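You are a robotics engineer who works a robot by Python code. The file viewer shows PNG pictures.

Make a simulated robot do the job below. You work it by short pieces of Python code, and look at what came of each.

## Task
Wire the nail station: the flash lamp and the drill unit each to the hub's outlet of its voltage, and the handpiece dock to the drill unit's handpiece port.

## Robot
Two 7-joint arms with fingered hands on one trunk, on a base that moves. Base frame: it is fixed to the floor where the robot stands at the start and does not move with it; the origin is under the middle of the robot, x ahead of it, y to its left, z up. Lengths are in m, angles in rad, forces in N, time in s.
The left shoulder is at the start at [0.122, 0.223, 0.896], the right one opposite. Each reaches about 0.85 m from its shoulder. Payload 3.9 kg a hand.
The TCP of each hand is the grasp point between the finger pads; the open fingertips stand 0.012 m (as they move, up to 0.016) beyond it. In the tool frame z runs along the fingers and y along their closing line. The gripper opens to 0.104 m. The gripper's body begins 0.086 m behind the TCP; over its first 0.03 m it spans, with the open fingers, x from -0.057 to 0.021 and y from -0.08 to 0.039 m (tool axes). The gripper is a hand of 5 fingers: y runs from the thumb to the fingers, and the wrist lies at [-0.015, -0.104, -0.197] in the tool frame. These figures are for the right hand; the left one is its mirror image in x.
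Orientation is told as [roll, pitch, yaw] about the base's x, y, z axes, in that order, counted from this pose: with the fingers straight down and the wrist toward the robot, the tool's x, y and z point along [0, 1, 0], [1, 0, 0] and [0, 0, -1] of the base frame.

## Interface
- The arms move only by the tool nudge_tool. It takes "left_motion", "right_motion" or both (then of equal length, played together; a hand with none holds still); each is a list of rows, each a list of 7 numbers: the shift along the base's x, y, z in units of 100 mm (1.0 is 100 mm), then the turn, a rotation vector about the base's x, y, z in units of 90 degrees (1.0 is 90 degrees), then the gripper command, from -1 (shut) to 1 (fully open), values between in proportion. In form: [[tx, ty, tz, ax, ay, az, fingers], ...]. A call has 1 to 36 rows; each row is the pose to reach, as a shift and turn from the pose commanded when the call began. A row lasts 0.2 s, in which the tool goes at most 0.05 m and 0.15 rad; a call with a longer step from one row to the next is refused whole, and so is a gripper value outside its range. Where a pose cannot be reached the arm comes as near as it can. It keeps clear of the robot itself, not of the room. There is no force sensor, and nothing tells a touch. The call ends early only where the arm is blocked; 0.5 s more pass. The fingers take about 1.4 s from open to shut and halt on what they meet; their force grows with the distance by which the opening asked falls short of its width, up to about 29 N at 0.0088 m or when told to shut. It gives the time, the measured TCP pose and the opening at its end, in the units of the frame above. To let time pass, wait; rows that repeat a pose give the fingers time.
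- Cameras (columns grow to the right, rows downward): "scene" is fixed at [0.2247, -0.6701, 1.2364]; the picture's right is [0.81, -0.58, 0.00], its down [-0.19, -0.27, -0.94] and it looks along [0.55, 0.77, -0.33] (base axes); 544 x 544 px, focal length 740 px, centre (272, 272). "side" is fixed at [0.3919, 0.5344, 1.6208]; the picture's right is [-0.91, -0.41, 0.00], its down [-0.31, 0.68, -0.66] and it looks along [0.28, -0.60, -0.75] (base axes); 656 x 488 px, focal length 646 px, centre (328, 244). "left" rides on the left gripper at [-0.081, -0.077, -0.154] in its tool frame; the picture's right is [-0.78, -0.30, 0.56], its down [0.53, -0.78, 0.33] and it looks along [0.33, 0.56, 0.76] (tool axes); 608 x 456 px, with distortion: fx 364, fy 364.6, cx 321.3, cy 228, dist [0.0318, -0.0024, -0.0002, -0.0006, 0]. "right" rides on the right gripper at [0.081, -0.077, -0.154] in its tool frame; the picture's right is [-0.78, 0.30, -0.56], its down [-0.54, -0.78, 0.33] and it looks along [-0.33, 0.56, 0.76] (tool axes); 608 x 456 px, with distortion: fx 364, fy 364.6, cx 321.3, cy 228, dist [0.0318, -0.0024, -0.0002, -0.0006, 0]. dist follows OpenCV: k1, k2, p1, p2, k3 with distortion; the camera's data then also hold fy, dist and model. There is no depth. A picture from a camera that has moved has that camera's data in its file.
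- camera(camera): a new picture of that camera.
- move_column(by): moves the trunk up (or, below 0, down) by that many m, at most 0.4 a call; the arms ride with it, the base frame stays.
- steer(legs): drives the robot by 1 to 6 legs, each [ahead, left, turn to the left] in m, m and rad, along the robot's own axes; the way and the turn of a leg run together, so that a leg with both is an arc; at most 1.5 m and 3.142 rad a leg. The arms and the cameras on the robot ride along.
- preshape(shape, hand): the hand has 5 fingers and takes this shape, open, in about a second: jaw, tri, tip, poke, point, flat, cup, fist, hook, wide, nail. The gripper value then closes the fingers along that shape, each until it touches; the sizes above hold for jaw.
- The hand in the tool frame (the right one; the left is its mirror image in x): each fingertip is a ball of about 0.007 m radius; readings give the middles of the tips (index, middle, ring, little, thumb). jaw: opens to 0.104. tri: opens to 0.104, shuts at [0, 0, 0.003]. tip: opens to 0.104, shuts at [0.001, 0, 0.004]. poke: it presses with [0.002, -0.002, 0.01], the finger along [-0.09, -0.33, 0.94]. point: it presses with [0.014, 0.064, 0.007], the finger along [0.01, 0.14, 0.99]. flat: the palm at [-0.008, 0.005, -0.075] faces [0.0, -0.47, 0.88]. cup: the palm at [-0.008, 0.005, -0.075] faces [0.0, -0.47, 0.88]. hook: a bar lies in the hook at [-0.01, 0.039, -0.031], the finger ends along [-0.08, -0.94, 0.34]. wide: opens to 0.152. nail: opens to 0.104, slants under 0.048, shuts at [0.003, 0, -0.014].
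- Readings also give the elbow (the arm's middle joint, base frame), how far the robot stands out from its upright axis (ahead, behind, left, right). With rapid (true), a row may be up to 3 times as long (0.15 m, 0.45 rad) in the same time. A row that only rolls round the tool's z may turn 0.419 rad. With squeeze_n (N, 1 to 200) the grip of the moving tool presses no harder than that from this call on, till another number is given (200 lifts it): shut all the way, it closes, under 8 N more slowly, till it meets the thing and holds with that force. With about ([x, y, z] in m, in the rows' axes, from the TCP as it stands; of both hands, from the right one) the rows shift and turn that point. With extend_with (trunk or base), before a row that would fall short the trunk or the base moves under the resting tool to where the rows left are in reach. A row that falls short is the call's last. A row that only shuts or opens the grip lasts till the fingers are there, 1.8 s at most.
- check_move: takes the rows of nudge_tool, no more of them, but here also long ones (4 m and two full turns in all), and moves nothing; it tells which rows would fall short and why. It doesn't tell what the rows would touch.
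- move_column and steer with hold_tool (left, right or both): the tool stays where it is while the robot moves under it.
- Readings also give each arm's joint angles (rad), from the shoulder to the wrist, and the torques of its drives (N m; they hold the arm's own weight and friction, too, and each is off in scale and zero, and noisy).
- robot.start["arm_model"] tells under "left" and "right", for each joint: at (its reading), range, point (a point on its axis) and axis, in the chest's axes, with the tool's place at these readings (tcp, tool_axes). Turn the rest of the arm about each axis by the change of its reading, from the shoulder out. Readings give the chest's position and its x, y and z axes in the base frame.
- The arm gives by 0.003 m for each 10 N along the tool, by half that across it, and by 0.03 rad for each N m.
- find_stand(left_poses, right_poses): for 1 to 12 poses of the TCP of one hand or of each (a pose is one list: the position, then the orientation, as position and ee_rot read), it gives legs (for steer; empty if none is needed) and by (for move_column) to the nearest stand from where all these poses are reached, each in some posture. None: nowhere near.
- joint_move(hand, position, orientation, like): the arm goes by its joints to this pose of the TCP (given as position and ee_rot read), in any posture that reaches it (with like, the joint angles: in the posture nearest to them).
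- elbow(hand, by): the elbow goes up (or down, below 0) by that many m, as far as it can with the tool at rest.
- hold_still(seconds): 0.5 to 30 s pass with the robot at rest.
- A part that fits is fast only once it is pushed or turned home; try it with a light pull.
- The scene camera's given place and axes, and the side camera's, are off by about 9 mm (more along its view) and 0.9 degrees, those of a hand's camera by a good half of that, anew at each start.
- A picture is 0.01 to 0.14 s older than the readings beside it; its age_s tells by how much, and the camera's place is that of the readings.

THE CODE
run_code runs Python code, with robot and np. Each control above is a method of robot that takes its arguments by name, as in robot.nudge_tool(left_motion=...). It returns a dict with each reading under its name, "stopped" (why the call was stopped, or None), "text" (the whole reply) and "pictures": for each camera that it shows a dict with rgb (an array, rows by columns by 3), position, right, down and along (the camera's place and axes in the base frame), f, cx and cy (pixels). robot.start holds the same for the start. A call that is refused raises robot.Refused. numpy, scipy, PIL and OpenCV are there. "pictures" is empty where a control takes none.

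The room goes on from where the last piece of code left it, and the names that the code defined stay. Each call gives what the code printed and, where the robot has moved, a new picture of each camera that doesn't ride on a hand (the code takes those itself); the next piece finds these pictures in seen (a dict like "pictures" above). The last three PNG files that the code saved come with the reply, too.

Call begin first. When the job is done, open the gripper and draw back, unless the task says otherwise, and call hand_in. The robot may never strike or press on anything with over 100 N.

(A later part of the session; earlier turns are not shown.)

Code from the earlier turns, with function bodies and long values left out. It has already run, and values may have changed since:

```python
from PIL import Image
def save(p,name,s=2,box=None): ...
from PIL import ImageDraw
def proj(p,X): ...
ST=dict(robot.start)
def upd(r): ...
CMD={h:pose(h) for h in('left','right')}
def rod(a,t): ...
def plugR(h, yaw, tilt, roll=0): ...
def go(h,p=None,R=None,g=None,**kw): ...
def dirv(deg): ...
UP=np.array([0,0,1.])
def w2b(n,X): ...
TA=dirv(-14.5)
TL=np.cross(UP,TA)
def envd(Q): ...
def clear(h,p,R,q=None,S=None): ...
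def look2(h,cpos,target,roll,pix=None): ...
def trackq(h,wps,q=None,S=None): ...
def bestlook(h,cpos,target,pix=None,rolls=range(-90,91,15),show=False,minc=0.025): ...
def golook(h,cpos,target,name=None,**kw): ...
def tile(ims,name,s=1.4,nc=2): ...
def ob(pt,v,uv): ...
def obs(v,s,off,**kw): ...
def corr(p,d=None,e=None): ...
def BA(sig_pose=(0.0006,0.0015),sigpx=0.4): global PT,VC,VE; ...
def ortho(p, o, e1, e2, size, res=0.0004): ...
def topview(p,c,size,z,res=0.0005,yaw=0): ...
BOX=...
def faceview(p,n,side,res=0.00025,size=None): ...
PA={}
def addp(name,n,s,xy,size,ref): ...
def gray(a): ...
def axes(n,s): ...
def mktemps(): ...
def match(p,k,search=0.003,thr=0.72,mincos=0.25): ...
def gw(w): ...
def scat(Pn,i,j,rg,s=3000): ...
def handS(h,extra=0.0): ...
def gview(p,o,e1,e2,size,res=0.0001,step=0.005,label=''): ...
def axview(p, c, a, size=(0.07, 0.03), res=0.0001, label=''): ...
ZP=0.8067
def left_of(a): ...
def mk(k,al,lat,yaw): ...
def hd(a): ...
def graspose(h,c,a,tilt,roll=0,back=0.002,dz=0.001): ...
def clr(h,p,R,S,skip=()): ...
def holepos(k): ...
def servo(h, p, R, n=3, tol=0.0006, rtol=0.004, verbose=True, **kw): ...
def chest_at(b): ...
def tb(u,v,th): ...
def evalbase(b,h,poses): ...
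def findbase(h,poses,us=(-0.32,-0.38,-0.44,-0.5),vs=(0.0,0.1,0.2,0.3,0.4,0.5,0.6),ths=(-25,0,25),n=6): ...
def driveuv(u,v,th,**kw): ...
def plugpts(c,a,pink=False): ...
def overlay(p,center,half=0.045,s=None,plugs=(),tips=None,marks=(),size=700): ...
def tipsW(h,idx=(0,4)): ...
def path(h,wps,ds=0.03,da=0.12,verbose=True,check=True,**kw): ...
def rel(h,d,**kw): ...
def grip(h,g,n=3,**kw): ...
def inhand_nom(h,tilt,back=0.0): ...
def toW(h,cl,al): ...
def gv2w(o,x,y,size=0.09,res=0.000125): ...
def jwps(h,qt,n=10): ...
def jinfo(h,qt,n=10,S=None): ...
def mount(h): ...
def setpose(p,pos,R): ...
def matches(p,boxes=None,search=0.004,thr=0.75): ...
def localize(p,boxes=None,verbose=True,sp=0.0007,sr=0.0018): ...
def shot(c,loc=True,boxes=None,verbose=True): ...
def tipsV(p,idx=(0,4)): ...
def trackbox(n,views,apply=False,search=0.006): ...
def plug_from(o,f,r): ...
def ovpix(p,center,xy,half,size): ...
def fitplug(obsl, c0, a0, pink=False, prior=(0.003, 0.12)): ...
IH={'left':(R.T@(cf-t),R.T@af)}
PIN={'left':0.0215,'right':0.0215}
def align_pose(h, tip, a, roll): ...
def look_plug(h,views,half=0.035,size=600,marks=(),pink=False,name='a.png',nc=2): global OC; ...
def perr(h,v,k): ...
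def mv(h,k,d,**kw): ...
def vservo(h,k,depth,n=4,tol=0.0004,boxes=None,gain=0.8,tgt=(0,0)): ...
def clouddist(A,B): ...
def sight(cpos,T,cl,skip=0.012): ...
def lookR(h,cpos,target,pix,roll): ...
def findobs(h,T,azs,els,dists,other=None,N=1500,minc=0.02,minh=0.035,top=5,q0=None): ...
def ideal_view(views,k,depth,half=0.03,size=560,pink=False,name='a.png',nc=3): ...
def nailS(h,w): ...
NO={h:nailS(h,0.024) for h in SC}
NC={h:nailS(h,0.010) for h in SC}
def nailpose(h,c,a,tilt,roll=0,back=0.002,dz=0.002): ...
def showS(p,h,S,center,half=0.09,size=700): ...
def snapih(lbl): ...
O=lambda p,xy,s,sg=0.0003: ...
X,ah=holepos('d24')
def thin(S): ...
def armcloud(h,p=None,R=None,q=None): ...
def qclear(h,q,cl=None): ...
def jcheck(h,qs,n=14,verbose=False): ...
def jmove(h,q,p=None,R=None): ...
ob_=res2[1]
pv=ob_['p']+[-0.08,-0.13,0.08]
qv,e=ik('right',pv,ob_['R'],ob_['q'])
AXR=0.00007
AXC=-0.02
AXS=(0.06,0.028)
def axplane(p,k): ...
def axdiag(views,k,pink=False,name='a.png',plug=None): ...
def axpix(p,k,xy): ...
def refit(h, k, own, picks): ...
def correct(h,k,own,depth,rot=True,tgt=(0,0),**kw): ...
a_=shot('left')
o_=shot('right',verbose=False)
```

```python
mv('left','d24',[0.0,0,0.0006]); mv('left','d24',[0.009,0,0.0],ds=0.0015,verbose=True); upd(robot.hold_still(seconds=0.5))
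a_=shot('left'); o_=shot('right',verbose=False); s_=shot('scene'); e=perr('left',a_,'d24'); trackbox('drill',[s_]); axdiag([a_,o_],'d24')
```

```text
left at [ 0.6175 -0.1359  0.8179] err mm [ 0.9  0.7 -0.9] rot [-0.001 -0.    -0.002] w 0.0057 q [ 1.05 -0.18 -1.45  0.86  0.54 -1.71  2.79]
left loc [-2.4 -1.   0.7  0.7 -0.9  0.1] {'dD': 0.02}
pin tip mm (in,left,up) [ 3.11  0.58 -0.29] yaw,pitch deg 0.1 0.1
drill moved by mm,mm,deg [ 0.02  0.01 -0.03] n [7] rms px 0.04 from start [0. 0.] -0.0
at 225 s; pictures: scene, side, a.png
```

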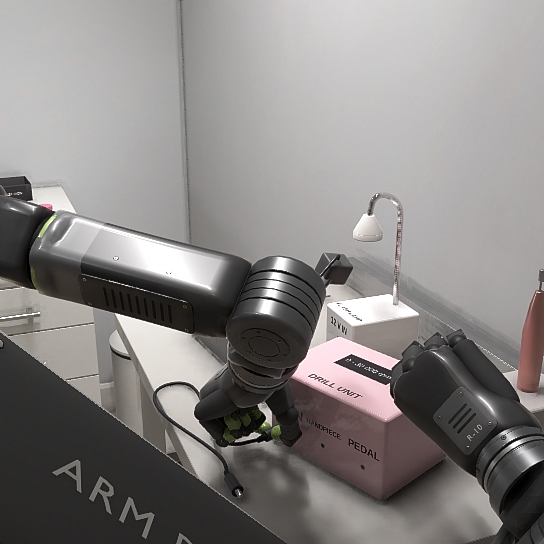

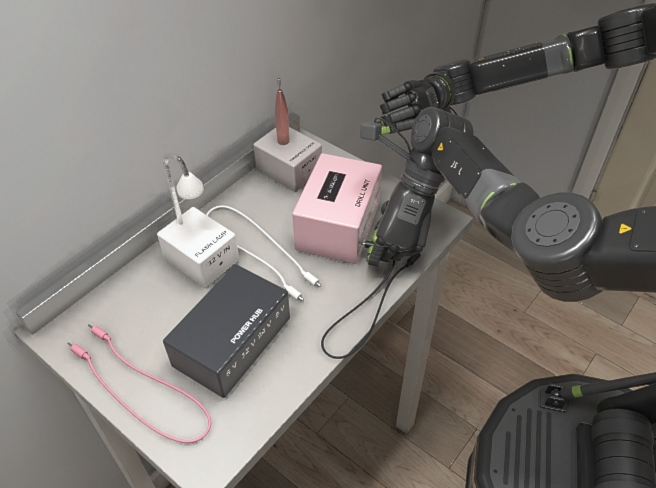

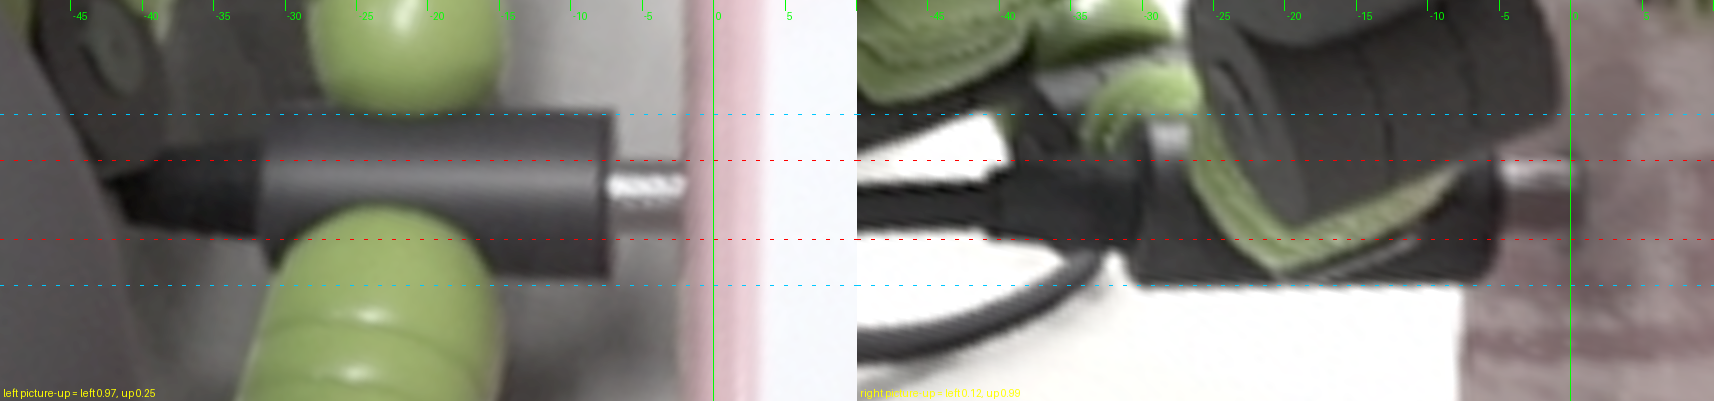

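```python
vs=[]
for d in([0.004,-0.0003,0],[0.0035,0,0]):
    mv('left','d24',d,ds=0.001,verbose=True); upd(robot.hold_still(seconds=0.5))
    s_=shot('scene'); trackbox('drill',[s_],apply=False); a_=shot('left'); o_=shot('right',verbose=False); e=perr('left',a_,'d24'); vs+=[a_,o_]; print(ST['left_joint torques'])
axdiag(vs,'d24')
```

```text
left at [ 0.619  -0.1359  0.8164] err mm [-1.6  0.5 -2.4] rot [-0.001  0.001 -0.001] w 0.0054 q [ 1.05 -0.2  -1.45  0.83  0.54 -1.7   2.79]
drill moved by mm,mm,deg [ 0.03  0.02 -0.03] n [7] rms px 0.05 from start [0. 0.] -0.0
left loc [-2.3 -1.6  0.8  0.8 -0.9  0.1] {'dD': 0.02}
pin tip mm (in,left,up) [ 5.57 -0.21 -1.72] yaw,pitch deg 0.1 0.1
[19.47, -3.24, 3.13, 2.99, -1.66, 0.66, 0.1]
left at [ 0.623  -0.1361  0.8178] err mm [-1.  -0.2 -1. ] rot [-0.001  0.001 -0.001] w 0.0054 q [ 1.05 -0.21 -1.45  0.8   0.54 -1.69  2.78]
drill moved by mm,mm,deg [ 0.33  0.28 -0.26] n [6] rms px 0.06 from start [0.3 0.3] -0.3
left no patches
pin tip mm (in,left,up) [12.43 -2.25 -1.09] yaw,pitch deg 0.1 0.1
[19.85, -3.14, 3.33, 2.8, -1.75, 0.57, 0.13]
at 228 s; pictures: scene, side, a.png
```

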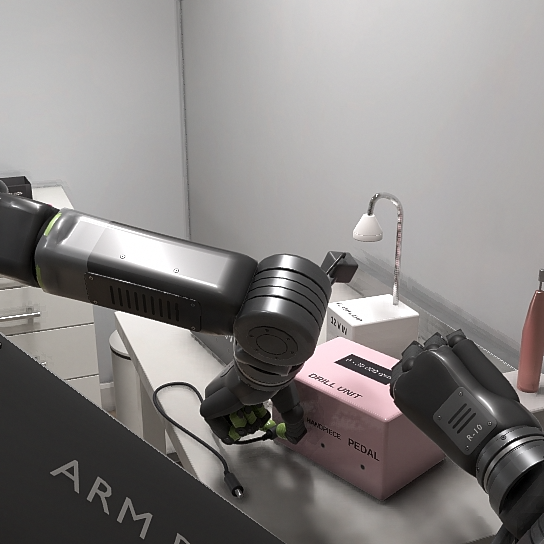

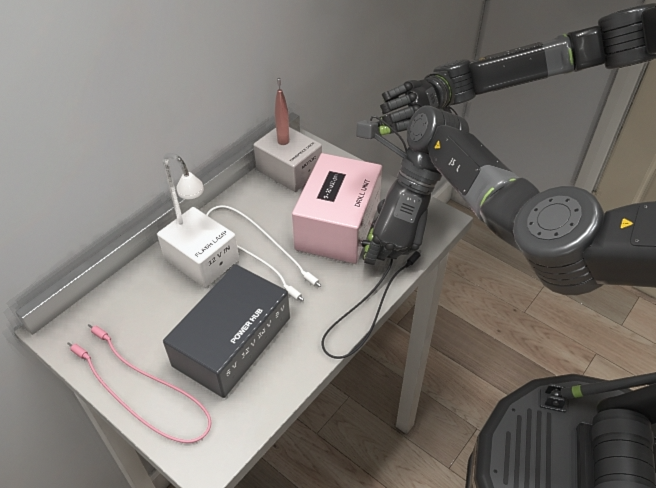

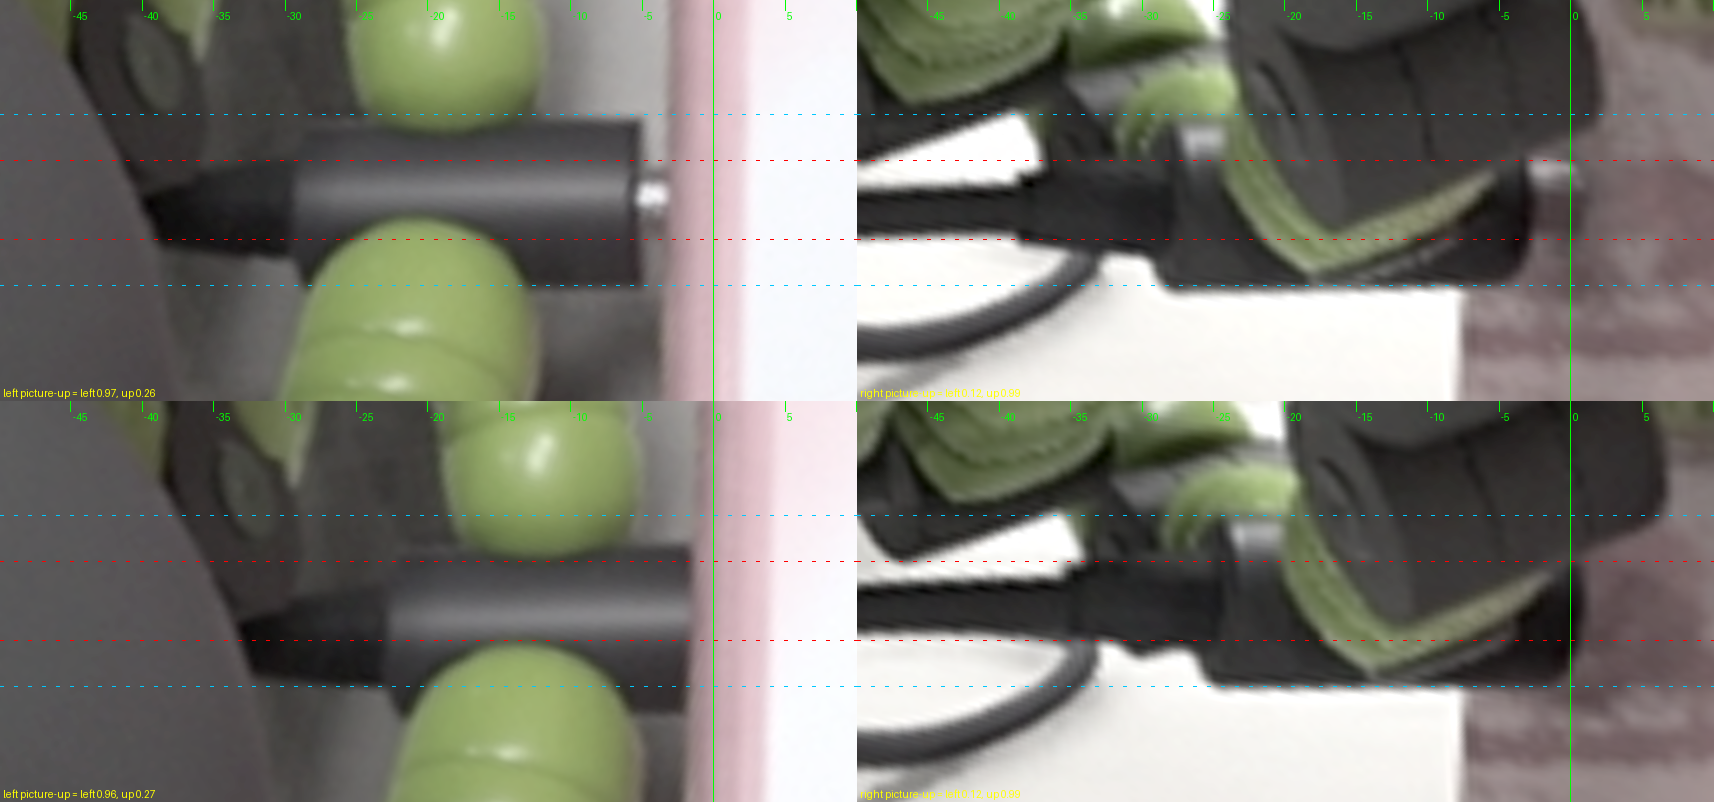

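```python
trackbox('drill',[s_],apply=True)
o0=shot('right',boxes=['drill'],verbose=False)
mv('left','d24',[0.002,0,0],ds=0.0007,verbose=True); upd(robot.hold_still(seconds=0.5))
s_=shot('scene'); trackbox('drill',[s_],apply=True); o_=shot('right',boxes=['drill']); print(ST['left_joint torques'])
axdiag([o0,o_],'d24')
```

```text
drill moved by mm,mm,deg [ 0.33  0.28 -0.26] n [6] rms px 0.06 from start [0.3 0.3] -0.3
left at [ 0.6235 -0.1363  0.8172] err mm [-2.5 -0.6 -1.6] rot [-0.001 -0.    -0.001] w 0.0054 q [ 1.05 -0.21 -1.45  0.79  0.54 -1.69  2.77]
drill moved by mm,mm,deg [0.   0.01 0.  ] n [6] rms px 0.06 from start [0.3 0.3] -0.3
right loc [ 0.9 -1.  -0.5 -0.6  0.9 -0.2] {'dH': 0.19, 'dP': 0.18, 'dhp': 0.23, 'dped': 0.17}
[19.67, -2.37, 2.83, 2.48, -1.69, 0.59, 0.12]
at 229 s; pictures: scene, side, a.png
```

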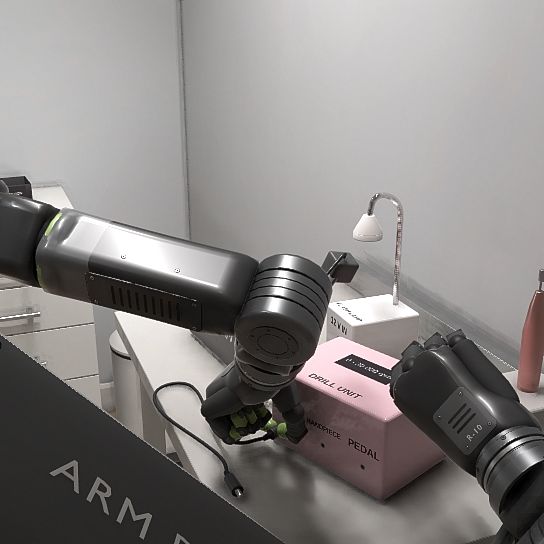

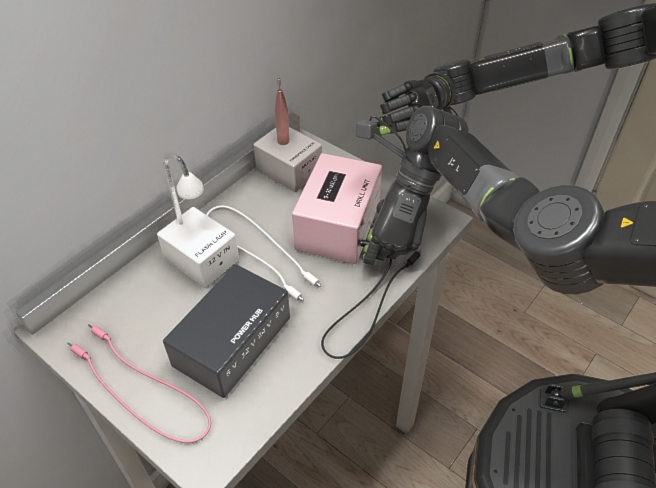

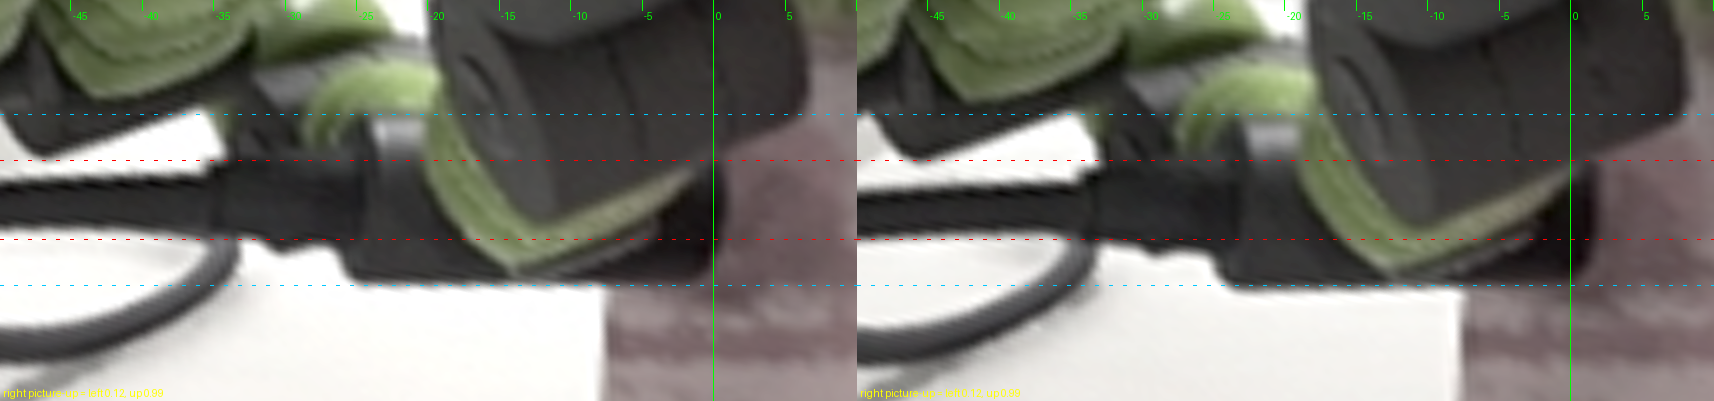

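```python
vs=[]
mv('left','d24',[0.0015,0,0],ds=0.0007,verbose=True); upd(robot.hold_still(seconds=0.5))
s_=shot('scene'); trackbox('drill',[s_],apply=True); vs.append(shot('right',boxes=['drill'])); print(ST['left_joint torques'])
mv('left','d24',[-0.0045,0,0],ds=0.001,verbose=True); upd(robot.hold_still(seconds=0.5))
s_=shot('scene'); trackbox('drill',[s_],apply=True); vs.append(shot('right',boxes=['drill'])); print(ST['left_joint torques'])
axdiag(vs,'d24')
```

```text
left at [ 0.6238 -0.1355  0.8188] err mm [-3.7  0.  -0. ] rot [-0.001  0.001 -0.001] w 0.0053 q [ 1.06 -0.22 -1.44  0.78  0.54 -1.68  2.77]
drill moved by mm,mm,deg [ 0.01  0.01 -0.01] n [6] rms px 0.06 from start [0.3 0.3] -0.3
right loc [ 0.7 -1.  -0.4 -1.   0.9 -0.2] {'dH': 0.16, 'dP': 0.2, 'dhp': 0.18, 'dped': 0.19}
[19.73, -2.28, 3.0, 2.78, -2.03, 0.96, 0.16]
left at [ 0.6239 -0.1362  0.8194] err mm [ 0.8 -0.1  0.6] rot [-0.001 -0.    -0.002] w 0.0054 q [ 1.05 -0.21 -1.44  0.8   0.54 -1.69  2.77]
drill moved by mm,mm,deg [ 0.01  0.   -0.01] n [6] rms px 0.06 from start [0.3 0.3] -0.3
right loc [ 0.6 -1.1 -0.4 -1.3  2.1  0. ] {'dH': 0.1, 'dP': 0.24, 'dhp': 0.18, 'dped': 0.29}
[17.37, -3.43, 3.24, 3.43, -0.96, 0.08, 0.06]
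at 232 s; pictures: scene, side, a.png
```

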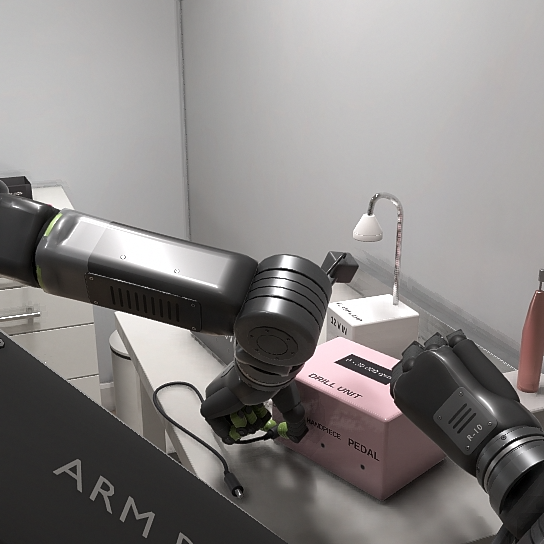

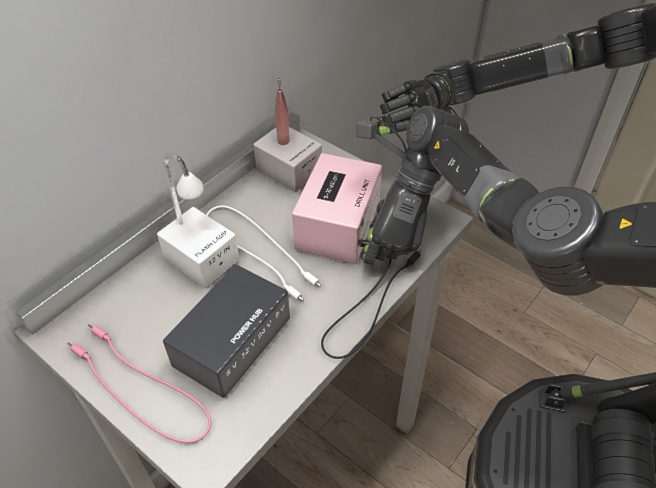

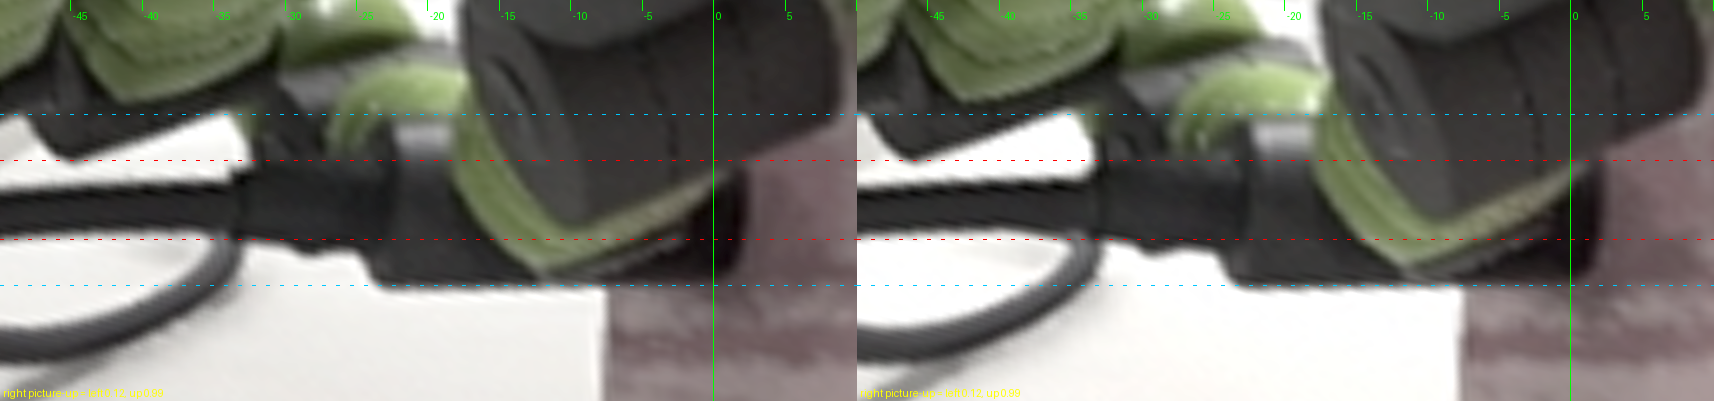

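```python
mv('left','d24',[0.0008,0,0])
grip('left',gw(0.026)); mv('left','d24',[-0.006,0,0.03],ds=0.008); mv('left','d24',[-0.03,0,0.06]); upd(robot.hold_still(seconds=0.5))
o_=shot('right',boxes=['drill']); a_=shot('left'); axdiag([o_,a_],'d24'); save(a_,'b.png',1.5)
```

```text
left at [ 0.6253 -0.1355  0.8178] err mm [ 1.5  0.5 -1. ] rot [-0.001 -0.    -0.001] w 0.0264 q [ 1.05 -0.21 -1.44  0.8   0.54 -1.69  2.77]
right loc [ 1.3 -1.4 -1.   1.3  0.3  0.6] {'dP': 0.28, 'dped': 0.21}
left loc [-1.6 -1.   0.8  1.3 -1.7 -0. ] {'dD': 0.03}
at 237 s; pictures: scene, side, a.png, b.png
```

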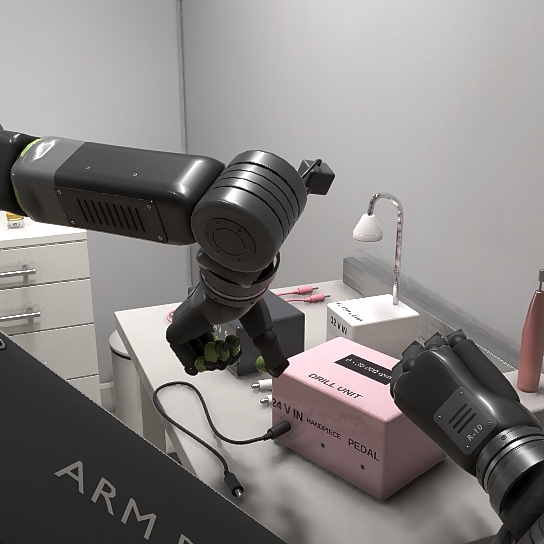

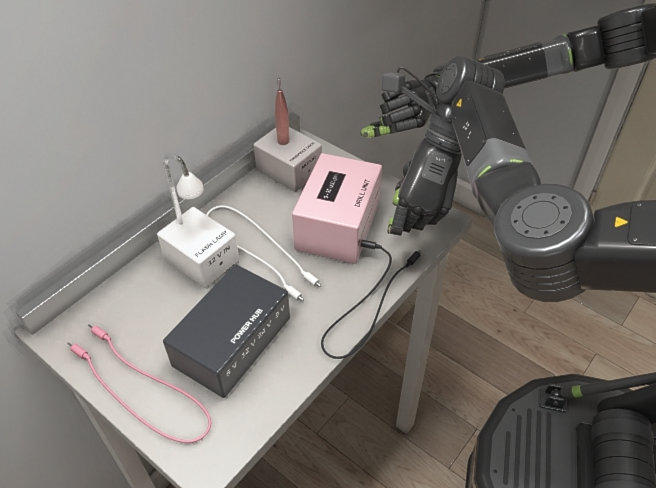

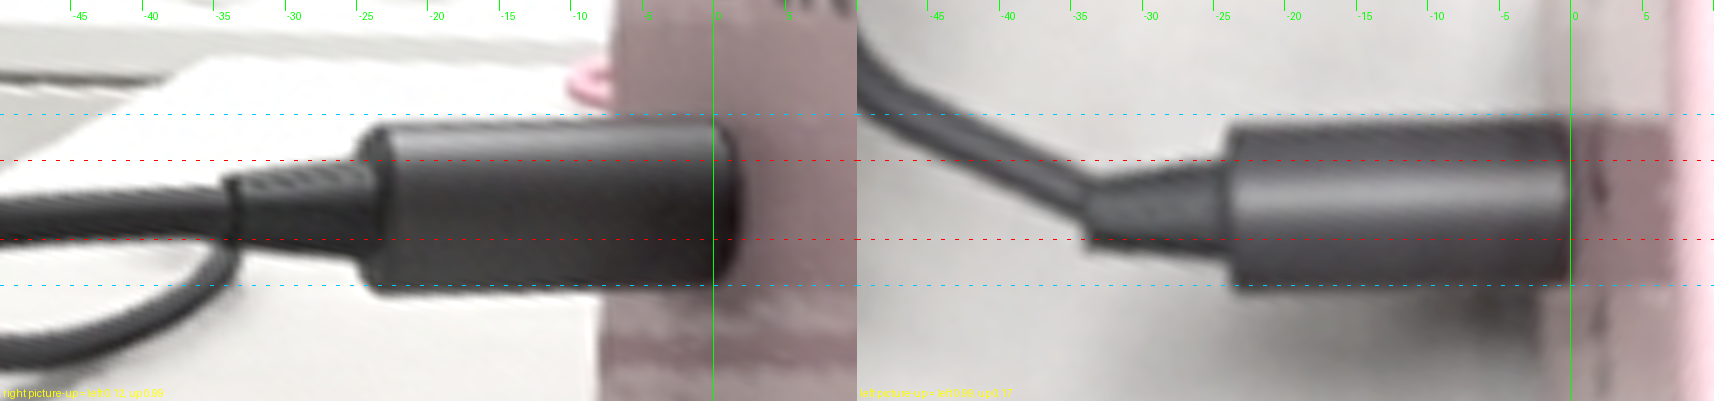

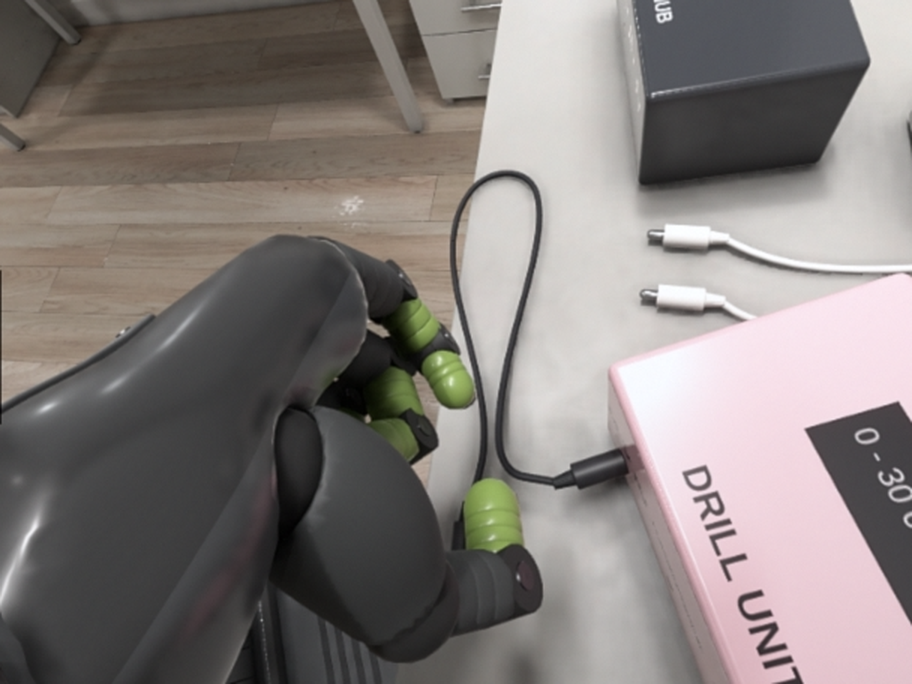

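```python
IHN={'left':(np.array([-0.006,-0.003,-0.0097]),np.array([-0.94,0,0.342])),'right':(np.array([0.006,-0.003,-0.0097]),np.array([0.94,0,0.342]))}
def inspose(h,k,depth,roll,tilt=20,pink=False):
    X,ah=holepos(k); R=plugR(h,hd(ah),tilt,roll); return X+(depth-(0.026 if pink else 0.0215))*ah-R@IHN[h][0],R
def minclr(h,k,roll,pink=False,tilt=20):
    out={}
    for depth,S in((-0.004,NC[h]),(0.014 if pink else 0.0095,NO[h])):
        p,R=inspose(h,k,depth,roll,tilt,pink); Q=p+S[:,:3]@R.T
        for n,v in envd(Q).items():
            if n!=PA[k]['n']: out[n]=min(out.get(n,9),float((v-S[:,3]).min()))
    ks=sorted(out,key=out.get)[:2]; return ' '.join('%s %.0f'%(n,out[n]*1000) for n in ks)
def withshift(sh,fn):
    old={n:dict(BOX[n]) for n in sh}
    for n,(du,dv,dy) in sh.items(): BOX[n]['c']=list(np.array(BOX[n]['c'])+du*TA[:2]+dv*TL[:2]); BOX[n]['yaw']+=dy
    r=fn()
    for n in sh: BOX[n].update(old[n])
    return r
for sh in[(0,0,0),(0,0.02,0),(0,0.035,0),(-0.015,0.02,0),(-0.02,0.025,0),(-0.03,0,0),(-0.01,0.01,-8)]:
    print('hub',sh,[(h[0],roll,withshift({'hub':sh},lambda:minclr(h,'lamp',roll))) for h,roll in[('right',10),('right',25),('right',35),('left',25)]])
for sh in[{'dock':(0,-0.035,0)},{'dock':(0,-0.035,0),'drill':(0,0.015,0)},{'dock':(-0.005,-0.03,12)},{'drill':(-0.02,0.03,0)},{'dock':(0,-0.03,0),'drill':(-0.015,0.025,0)}]:
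    print(sh,[(h[0],roll,withshift(sh,lambda:minclr(h,'dock',roll,True))) for h,roll in[('right',10),('right',25),('left',0),('left',20)]])
```

```text
hub (0, 0, 0) [('r', 10, 'hub -7 table 20'), ('r', 25, 'hub 0 lamparm 3'), ('r', 35, 'hub 1 table 4'), ('l', 25, 'hub -23 drill -15')]
hub (0, 0.02, 0) [('r', 10, 'hub -5 table 20'), ('r', 25, 'hub -1 lamparm 3'), ('r', 35, 'hub 3 table 4'), ('l', 25, 'drill -15 hub -9')]
hub (0, 0.035, 0) [('r', 10, 'hub -4 table 20'), ('r', 25, 'lamparm 3 hub 9'), ('r', 35, 'table 4 lamparm 11'), ('l', 25, 'drill -15 hub 6')]
hub (-0.015, 0.02, 0) [('r', 10, 'hub 9 table 20'), ('r', 25, 'lamparm 3 table 10'), ('r', 35, 'table 4 lamparm 11'), ('l', 25, 'drill -15 hub -5')]
hub (-0.02, 0.025, 0) [('r', 10, 'hub 13 table 20'), ('r', 25, 'lamparm 3 table 10'), ('r', 35, 'table 4 lamparm 11'), ('l', 25, 'drill -15 hub 1')]
hub (-0.03, 0, 0) [('r', 10, 'hub -4 table 20'), ('r', 25, 'lamparm 3 hub 4'), ('r', 35, 'table 4 hub 7'), ('l', 25, 'drill -15 hub -13')]
hub (-0.01, 0.01, -8) [('r', 10, 'hub -7 table 20'), ('r', 25, 'hub -1 lamparm 3'), ('r', 35, 'hub 1 table 4'), ('l', 25, 'hub -18 drill -15')]
{'dock': (0, -0.035, 0)} [('r', 10, 'drill -17 table 19'), ('r', 25, 'drill -5 table 9'), ('l', 0, 'drill -22 table 24'), ('l', 20, 'drill -11 table 10')]
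{'dock': (0, -0.035, 0), 'drill': (0, 0.015, 0)} [('r', 10, 'drill -3 table 19'), ('r', 25, 'drill 9 table 9'), ('l', 0, 'drill -10 table 24'), ('l', 20, 'drill 3 table 10')]
{'dock': (-0.005, -0.03, 12)} [('r', 10, 'drill -17 table 19'), ('r', 25, 'drill -8 table 9'), ('l', 0, 'drill -23 table 24'), ('l', 20, 'drill -12 table 10')]
{'drill': (-0.02, 0.03, 0)} [('r', 10, 'drill -10 table 19'), ('r', 25, 'drill -2 table 9'), ('l', 0, 'drill -19 table 24'), ('l', 20, 'drill -8 table 10')]
{'dock': (0, -0.03, 0), 'drill': (-0.015, 0.025, 0)} [('r', 10, 'drill 7 table 19'), ('r', 25, 'table 9 drill 19'), ('l', 0, 'drill 1 table 24'), ('l', 20, 'table 10 drill 13')]
at 237 s; pictures: none, as the robot has not moved
```

```python
def pickinfo(views,cq,name='a.png'):
    tile([gview(q,cq,dirv(-90),dirv(180),(0.09,0.09),0.000125) for q in views],name,1)
cq=np.array([0.55,-0.155,ZP])
pg,Rg=nailpose('left',cq,dirv(-100),20)
wps=[(pg+[0,0,0.075],Rg,gw(0.024))]
print(trackq('left',wps,S=NO['left'])); print(clouddist(armcloud('left',wps[0][0],Rg,trackq('left',wps,S=NO['left'])[0]),armcloud('right')))
path('left',wps); upd(robot.hold_still(seconds=0.5))
a_=shot('left'); s_=shot('scene'); pickinfo([a_,s_],cq)
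```

```text
(array([ 1.4267,  0.4216, -1.9757,  1.7014,  0.6782, -0.6024,  1.5759]), np.float64(1.899184073674577e-05), (0.025921960143918447, 'drill'), np.float64(0.5899762110006699))
0.12084016467655473
left at [ 0.5507 -0.1548  0.868 ] err mm [ 0.8  0.5 -1.3] rot [ 0.003  0.005 -0.   ] w 0.0241 q [ 1.44  0.42 -1.99  1.7   0.68 -0.6   1.59]
left loc [-1.8  1.2  0.5  0.9  1.1 -0.4] {'dH': 0.07, 'dP': 0.01, 'dSL': 0.12, 'dSR': 0.07, 'dD': 0.07, 'dU': 0.03, 'l12': 0.13, 'lIN': 0.03, 'lF': 0.01, 'lL': 0.07, 'kH': 0.07, 'dhp': 0.04, 'dped': 0.04, 'lamp': 0.04}
at 242 s; pictures: scene, side, a.png
```

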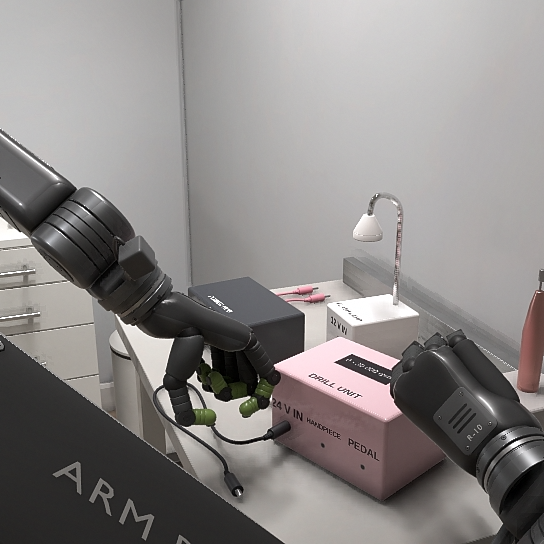

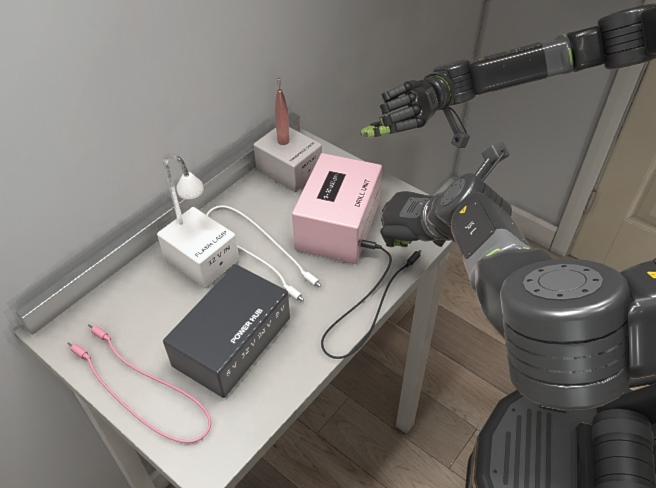

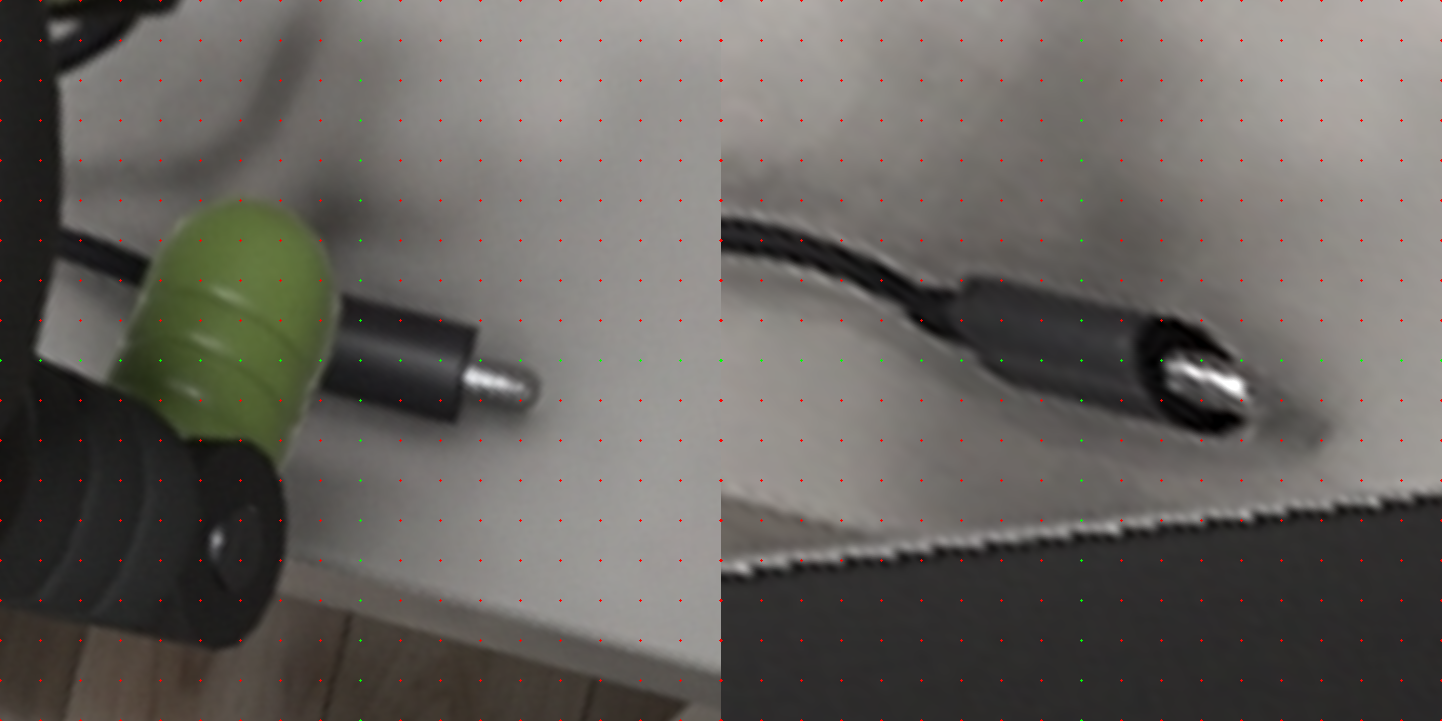

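```python
def pick(h,c,a,tilt=20,yo=0,back=0.002,hover=0.02,lift=(0,0,0.026),pink=False,press=0.001):
    pg,Rg=nailpose(h,c,dirv(hd(a)+yo),tilt,back=back)
    print('clear',clr(h,pg,Rg,NO[h],('table',)))
    path(h,[(pg+[0,0,hover],Rg,None)],ds=0.015); upd(robot.hold_still(seconds=0.5))
    v=shot(h,verbose=False); off=v['tool'][0]-CMD[h][0]; print('offset',np.round(off*1000,1)); off[2]=0
    go(h,pg-off-[0,0,press],Rg,ds=0.005); print(tipsW(h))
    grip(h,-1,squeeze_n=5)
    rel(h,lift,ds=0.008); upd(robot.hold_still(seconds=0.5))
    IH[h]=(IHN[h][0].copy(),np.array([np.sign(IHN[h][1][0])*np.cos(np.radians(tilt)),0,np.sin(np.radians(tilt))])); PIN[h]=0.026 if pink else 0.0215
    v2=shot(h,verbose=False); t,R=v2['tool']; cw,aw=t+R@IH[h][0],R@IH[h][1]
    tile([overlay(v,c,plugs=[(c,a,pink)],tips=tipsV(v),half=0.035,size=600),overlay(v2,cw,plugs=[(cw,aw,pink)],half=0.035,size=600)],'a.png',1)
    return v2
a=dirv(-103); c=gv2w(cq,468,376)-0.012*a; print(c)
v=pick('left',c,a,lift=(0,-0.006,0.03))
```

```text
[ 0.5507 -0.1568  0.8067]
clear drill 28 hub 147
left at [ 0.5526 -0.1578  0.815 ] err mm [ 2.  -0.6  0.7] rot [0.    0.005 0.002] w 0.0241 q [ 1.32  0.38 -2.    1.57  0.62 -0.5   1.54]
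offset [ 1.2  1.9 -1.1]
left at [ 0.5513 -0.158   0.7937] err mm [1.9 1.  0.4] rot [0.002 0.004 0.003] w 0.0243 q [ 1.27  0.36 -2.    1.52  0.56 -0.48  1.56]
[[ 0.5696 -0.1597  0.8079]
 [ 0.5323 -0.1507  0.8083]]
left at [ 0.5515 -0.1582  0.7933] err mm [ 2.1  0.8 -0. ] rot [0.002 0.004 0.003] w 0.0074 q [ 1.27  0.36 -2.    1.52  0.56 -0.48  1.56]
left at [ 0.5505 -0.1644  0.8235] err mm [1.1 0.6 0.2] rot [0.002 0.003 0.006] w 0.0063 q [ 1.33  0.37 -1.99  1.59  0.62 -0.52  1.55]
at 248 s; pictures: scene, side, a.png
```

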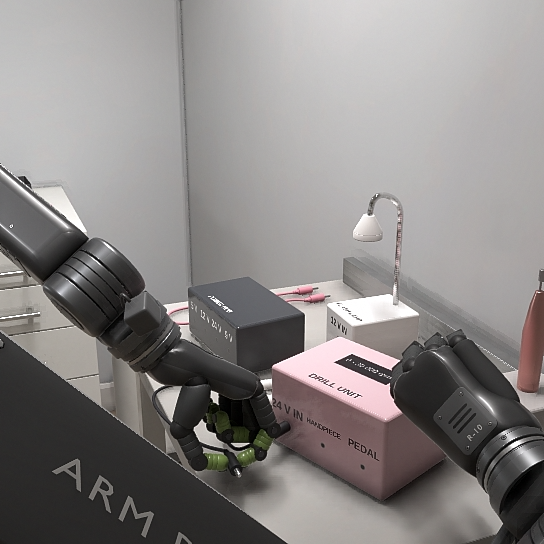

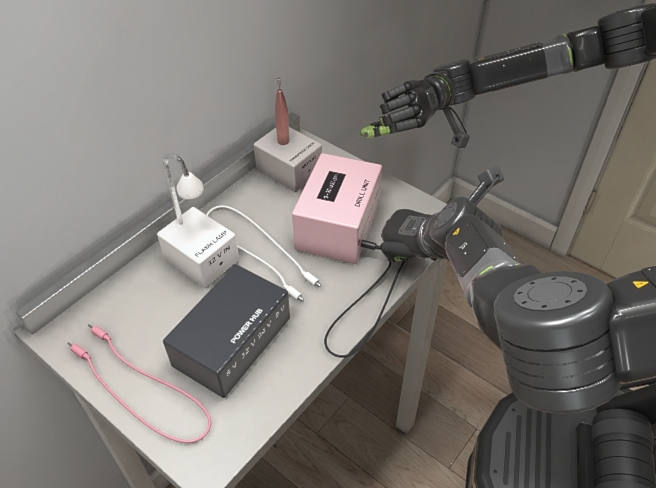

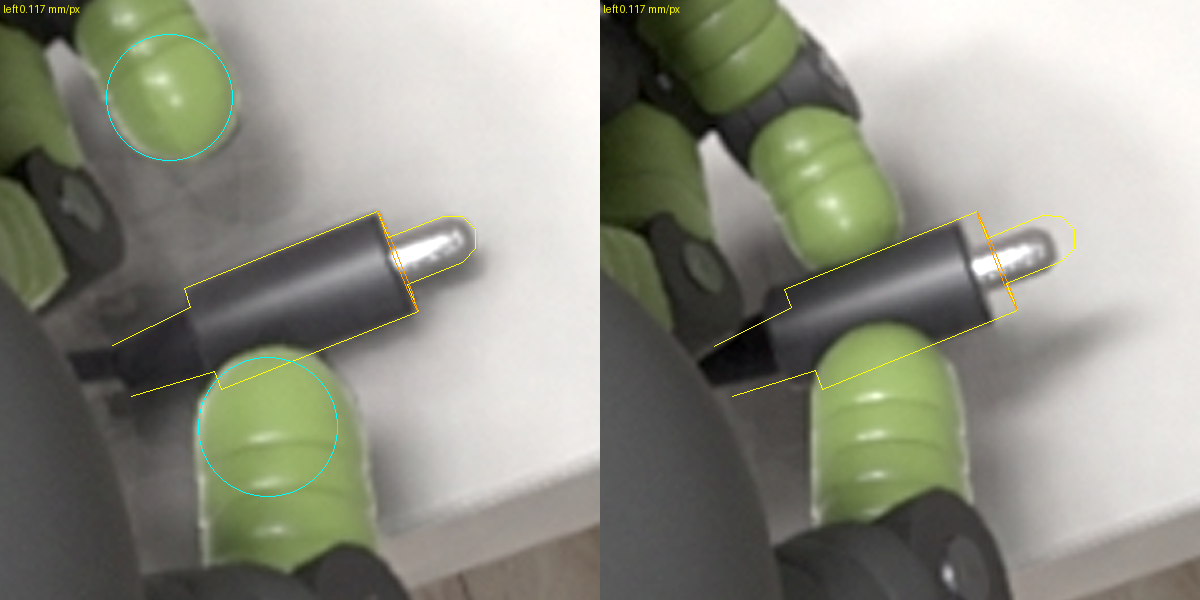

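```python
IH['left']=(IH['left'][0]-0.0027*IH['left'][1],IH['left'][1])
X,ah=holepos('hub24')
def carrypose(h,c,yaw,roll=0,tilt=20): 
    R=plugR(h,yaw,tilt,roll); return np.array(c)-R@IH[h][0],R
pp,Rp=align_pose('left',X-0.02*ah,ah,-12)
wps=[(*carrypose('left',(0.56,-0.15,0.90),-100),None),(*carrypose('left',(0.59,-0.04,0.93),-70),None),(*carrypose('left',(0.625,0.09,0.89),-25,-8),None),(pp,Rp,None)]
print(trackq('left',wps,S=NC['left'])); print(trackq('left',wps+[(pp+0.03*ah,Rp,None)],S=NC['left']))
res=findbase('left',[w[:2] for w in wps]+[(pp+0.03*ah,Rp)],vs=(-0.02,0.05,0.12,0.2),us=(-0.33,-0.37,-0.41),ths=(15,25,35))
```

```text
(array([ 1.2604,  0.4467, -1.7573,  1.1885,  0.83  , -1.1803,  2.421 ]), np.float64(7.787017427217062e-06), (0.0198472677126661, 'table'), np.float64(0.5809376413021101))
(array([ 1.2589,  0.3498, -1.7404,  1.0043,  0.8719, -1.1383,  2.3329]), np.float64(9.56094450724419e-06), (0.003547454032941358, 'hub'), np.float64(0.6690783837937913))
0.67 (-0.41, -0.02, 25) [ 1.19  0.34 -1.58  0.95  0.78 -1.17  2.24]
0.62 (-0.37, -0.02, 35) [ 1.18  0.21 -1.58  0.96  0.74 -1.17  2.2 ]
0.6 (-0.37, -0.02, 25) [ 1.17  0.48 -1.59  1.2   0.73 -1.23  2.34]
0.59 (-0.33, -0.02, 35) [ 1.16  0.36 -1.59  1.19  0.7  -1.23  2.28]
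0.56 (-0.37, 0.05, 35) [ 1.16  0.16 -1.59  1.09  0.68 -1.3   2.34]
0.54 (-0.41, 0.05, 25) [ 1.17  0.28 -1.58  1.07  0.72 -1.29  2.39]
at 248 s; pictures: none, as the robot has not moved
```

```python
path('left',wps[:2],ds=0.015,da=0.1,squeeze_n=10); s1=shot('scene'); d1=shot('side')
path('left',wps[2:],ds=0.012,da=0.08); upd(robot.hold_still(seconds=0.5))
a_=shot('left'); e=perr('left',a_,'hub24'); save(a_,'b.png',1.5); axdiag([a_],'hub24')
res=findobs('right',X-0.004*ah,(-122,-110),(8,28),(0.16,0.32),N=3000,top=8,minc=0.025)
```

```text
left at [ 0.5949 -0.04    0.9174] err mm [ 2.  -0.7 -1.4] rot [-0.     0.004  0.004] w 0.0062 q [ 1.49  0.6  -1.89  1.79  0.66 -0.92  1.88]
left at [0.6507 0.0997 0.8181] err mm [-0.1  0.2 -1. ] rot [ 0.    -0.001 -0.   ] w 0.0062 q [ 1.28  0.45 -1.79  1.2   0.84 -1.17  2.44]
left loc [-1.7 -0.6  0.9  0.2 -1.3 -0.5] {'hP': 0.04, 'hH': 0.04}
pin tip mm (in,left,up) [-22.47   2.19  -1.12] yaw,pitch deg 0.1 0.0
[0, 2387, 6, 9, 513] 85
az -121 el 16 d 0.23 roll -54 [197.  69.] [ 0.7409 -0.0173  0.8963] [ 0.95  0.13 -1.26  0.98 -0.27 -0.16  0.29] (0.030910890841565494, 'hub') 0.049 0.53
az -115 el 9 d 0.27 roll -141 [116. 290.] [0.5683 0.0379 0.8639] [ 1.09  0.23 -1.78  1.28 -1.19  0.08 -0.03] (0.036182328964388485, 'drill') 0.038 0.63
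az -122 el 13 d 0.26 roll -59 [101. 110.] [ 0.7106 -0.0303  0.936 ] [ 0.67  0.16 -0.86  1.17 -0.32  0.09 -0.04] (0.036171016144942725, 'drill') 0.048 0.56
az -111 el 10 d 0.28 roll -84 [77. 52.] [ 0.7021 -0.0415  0.9707] [ 0.67  0.21 -0.83  1.15 -0.4   0.39 -0.31] (0.032782987527832166, 'drill') 0.052 0.61
az -119 el 9 d 0.27 roll -146 [ 74. 310.] [0.5488 0.0483 0.8556] [ 1.25  0.14 -2.06  1.31 -1.15 -0.08  0.14] (0.04596135448825658, 'table') 0.043 0.51
az -116 el 23 d 0.23 roll -46 [88. 65.] [ 0.7656 -0.009   0.92  ] [ 0.99  0.09 -1.2   0.83 -0.23  0.02  0.39] (0.03326811552521778, 'drill') 0.042 0.49
az -111 el 12 d 0.27 roll -74 [173.  71.] [ 0.7246 -0.0283  0.9375] [ 0.84  0.23 -1.08  1.09 -0.46  0.15  0.01] (0.03478759652564385, 'drill') 0.049 0.63
az -118 el 10 d 0.28 roll -62 [135. 185.] [ 0.6824 -0.0201  0.9302] [ 0.77  0.25 -1.03  1.11 -0.36  0.34  0.07] (0.029798639530454973, 'drill') 0.041 0.65
at 256 s; pictures: scene, side, b.png, a.png
```

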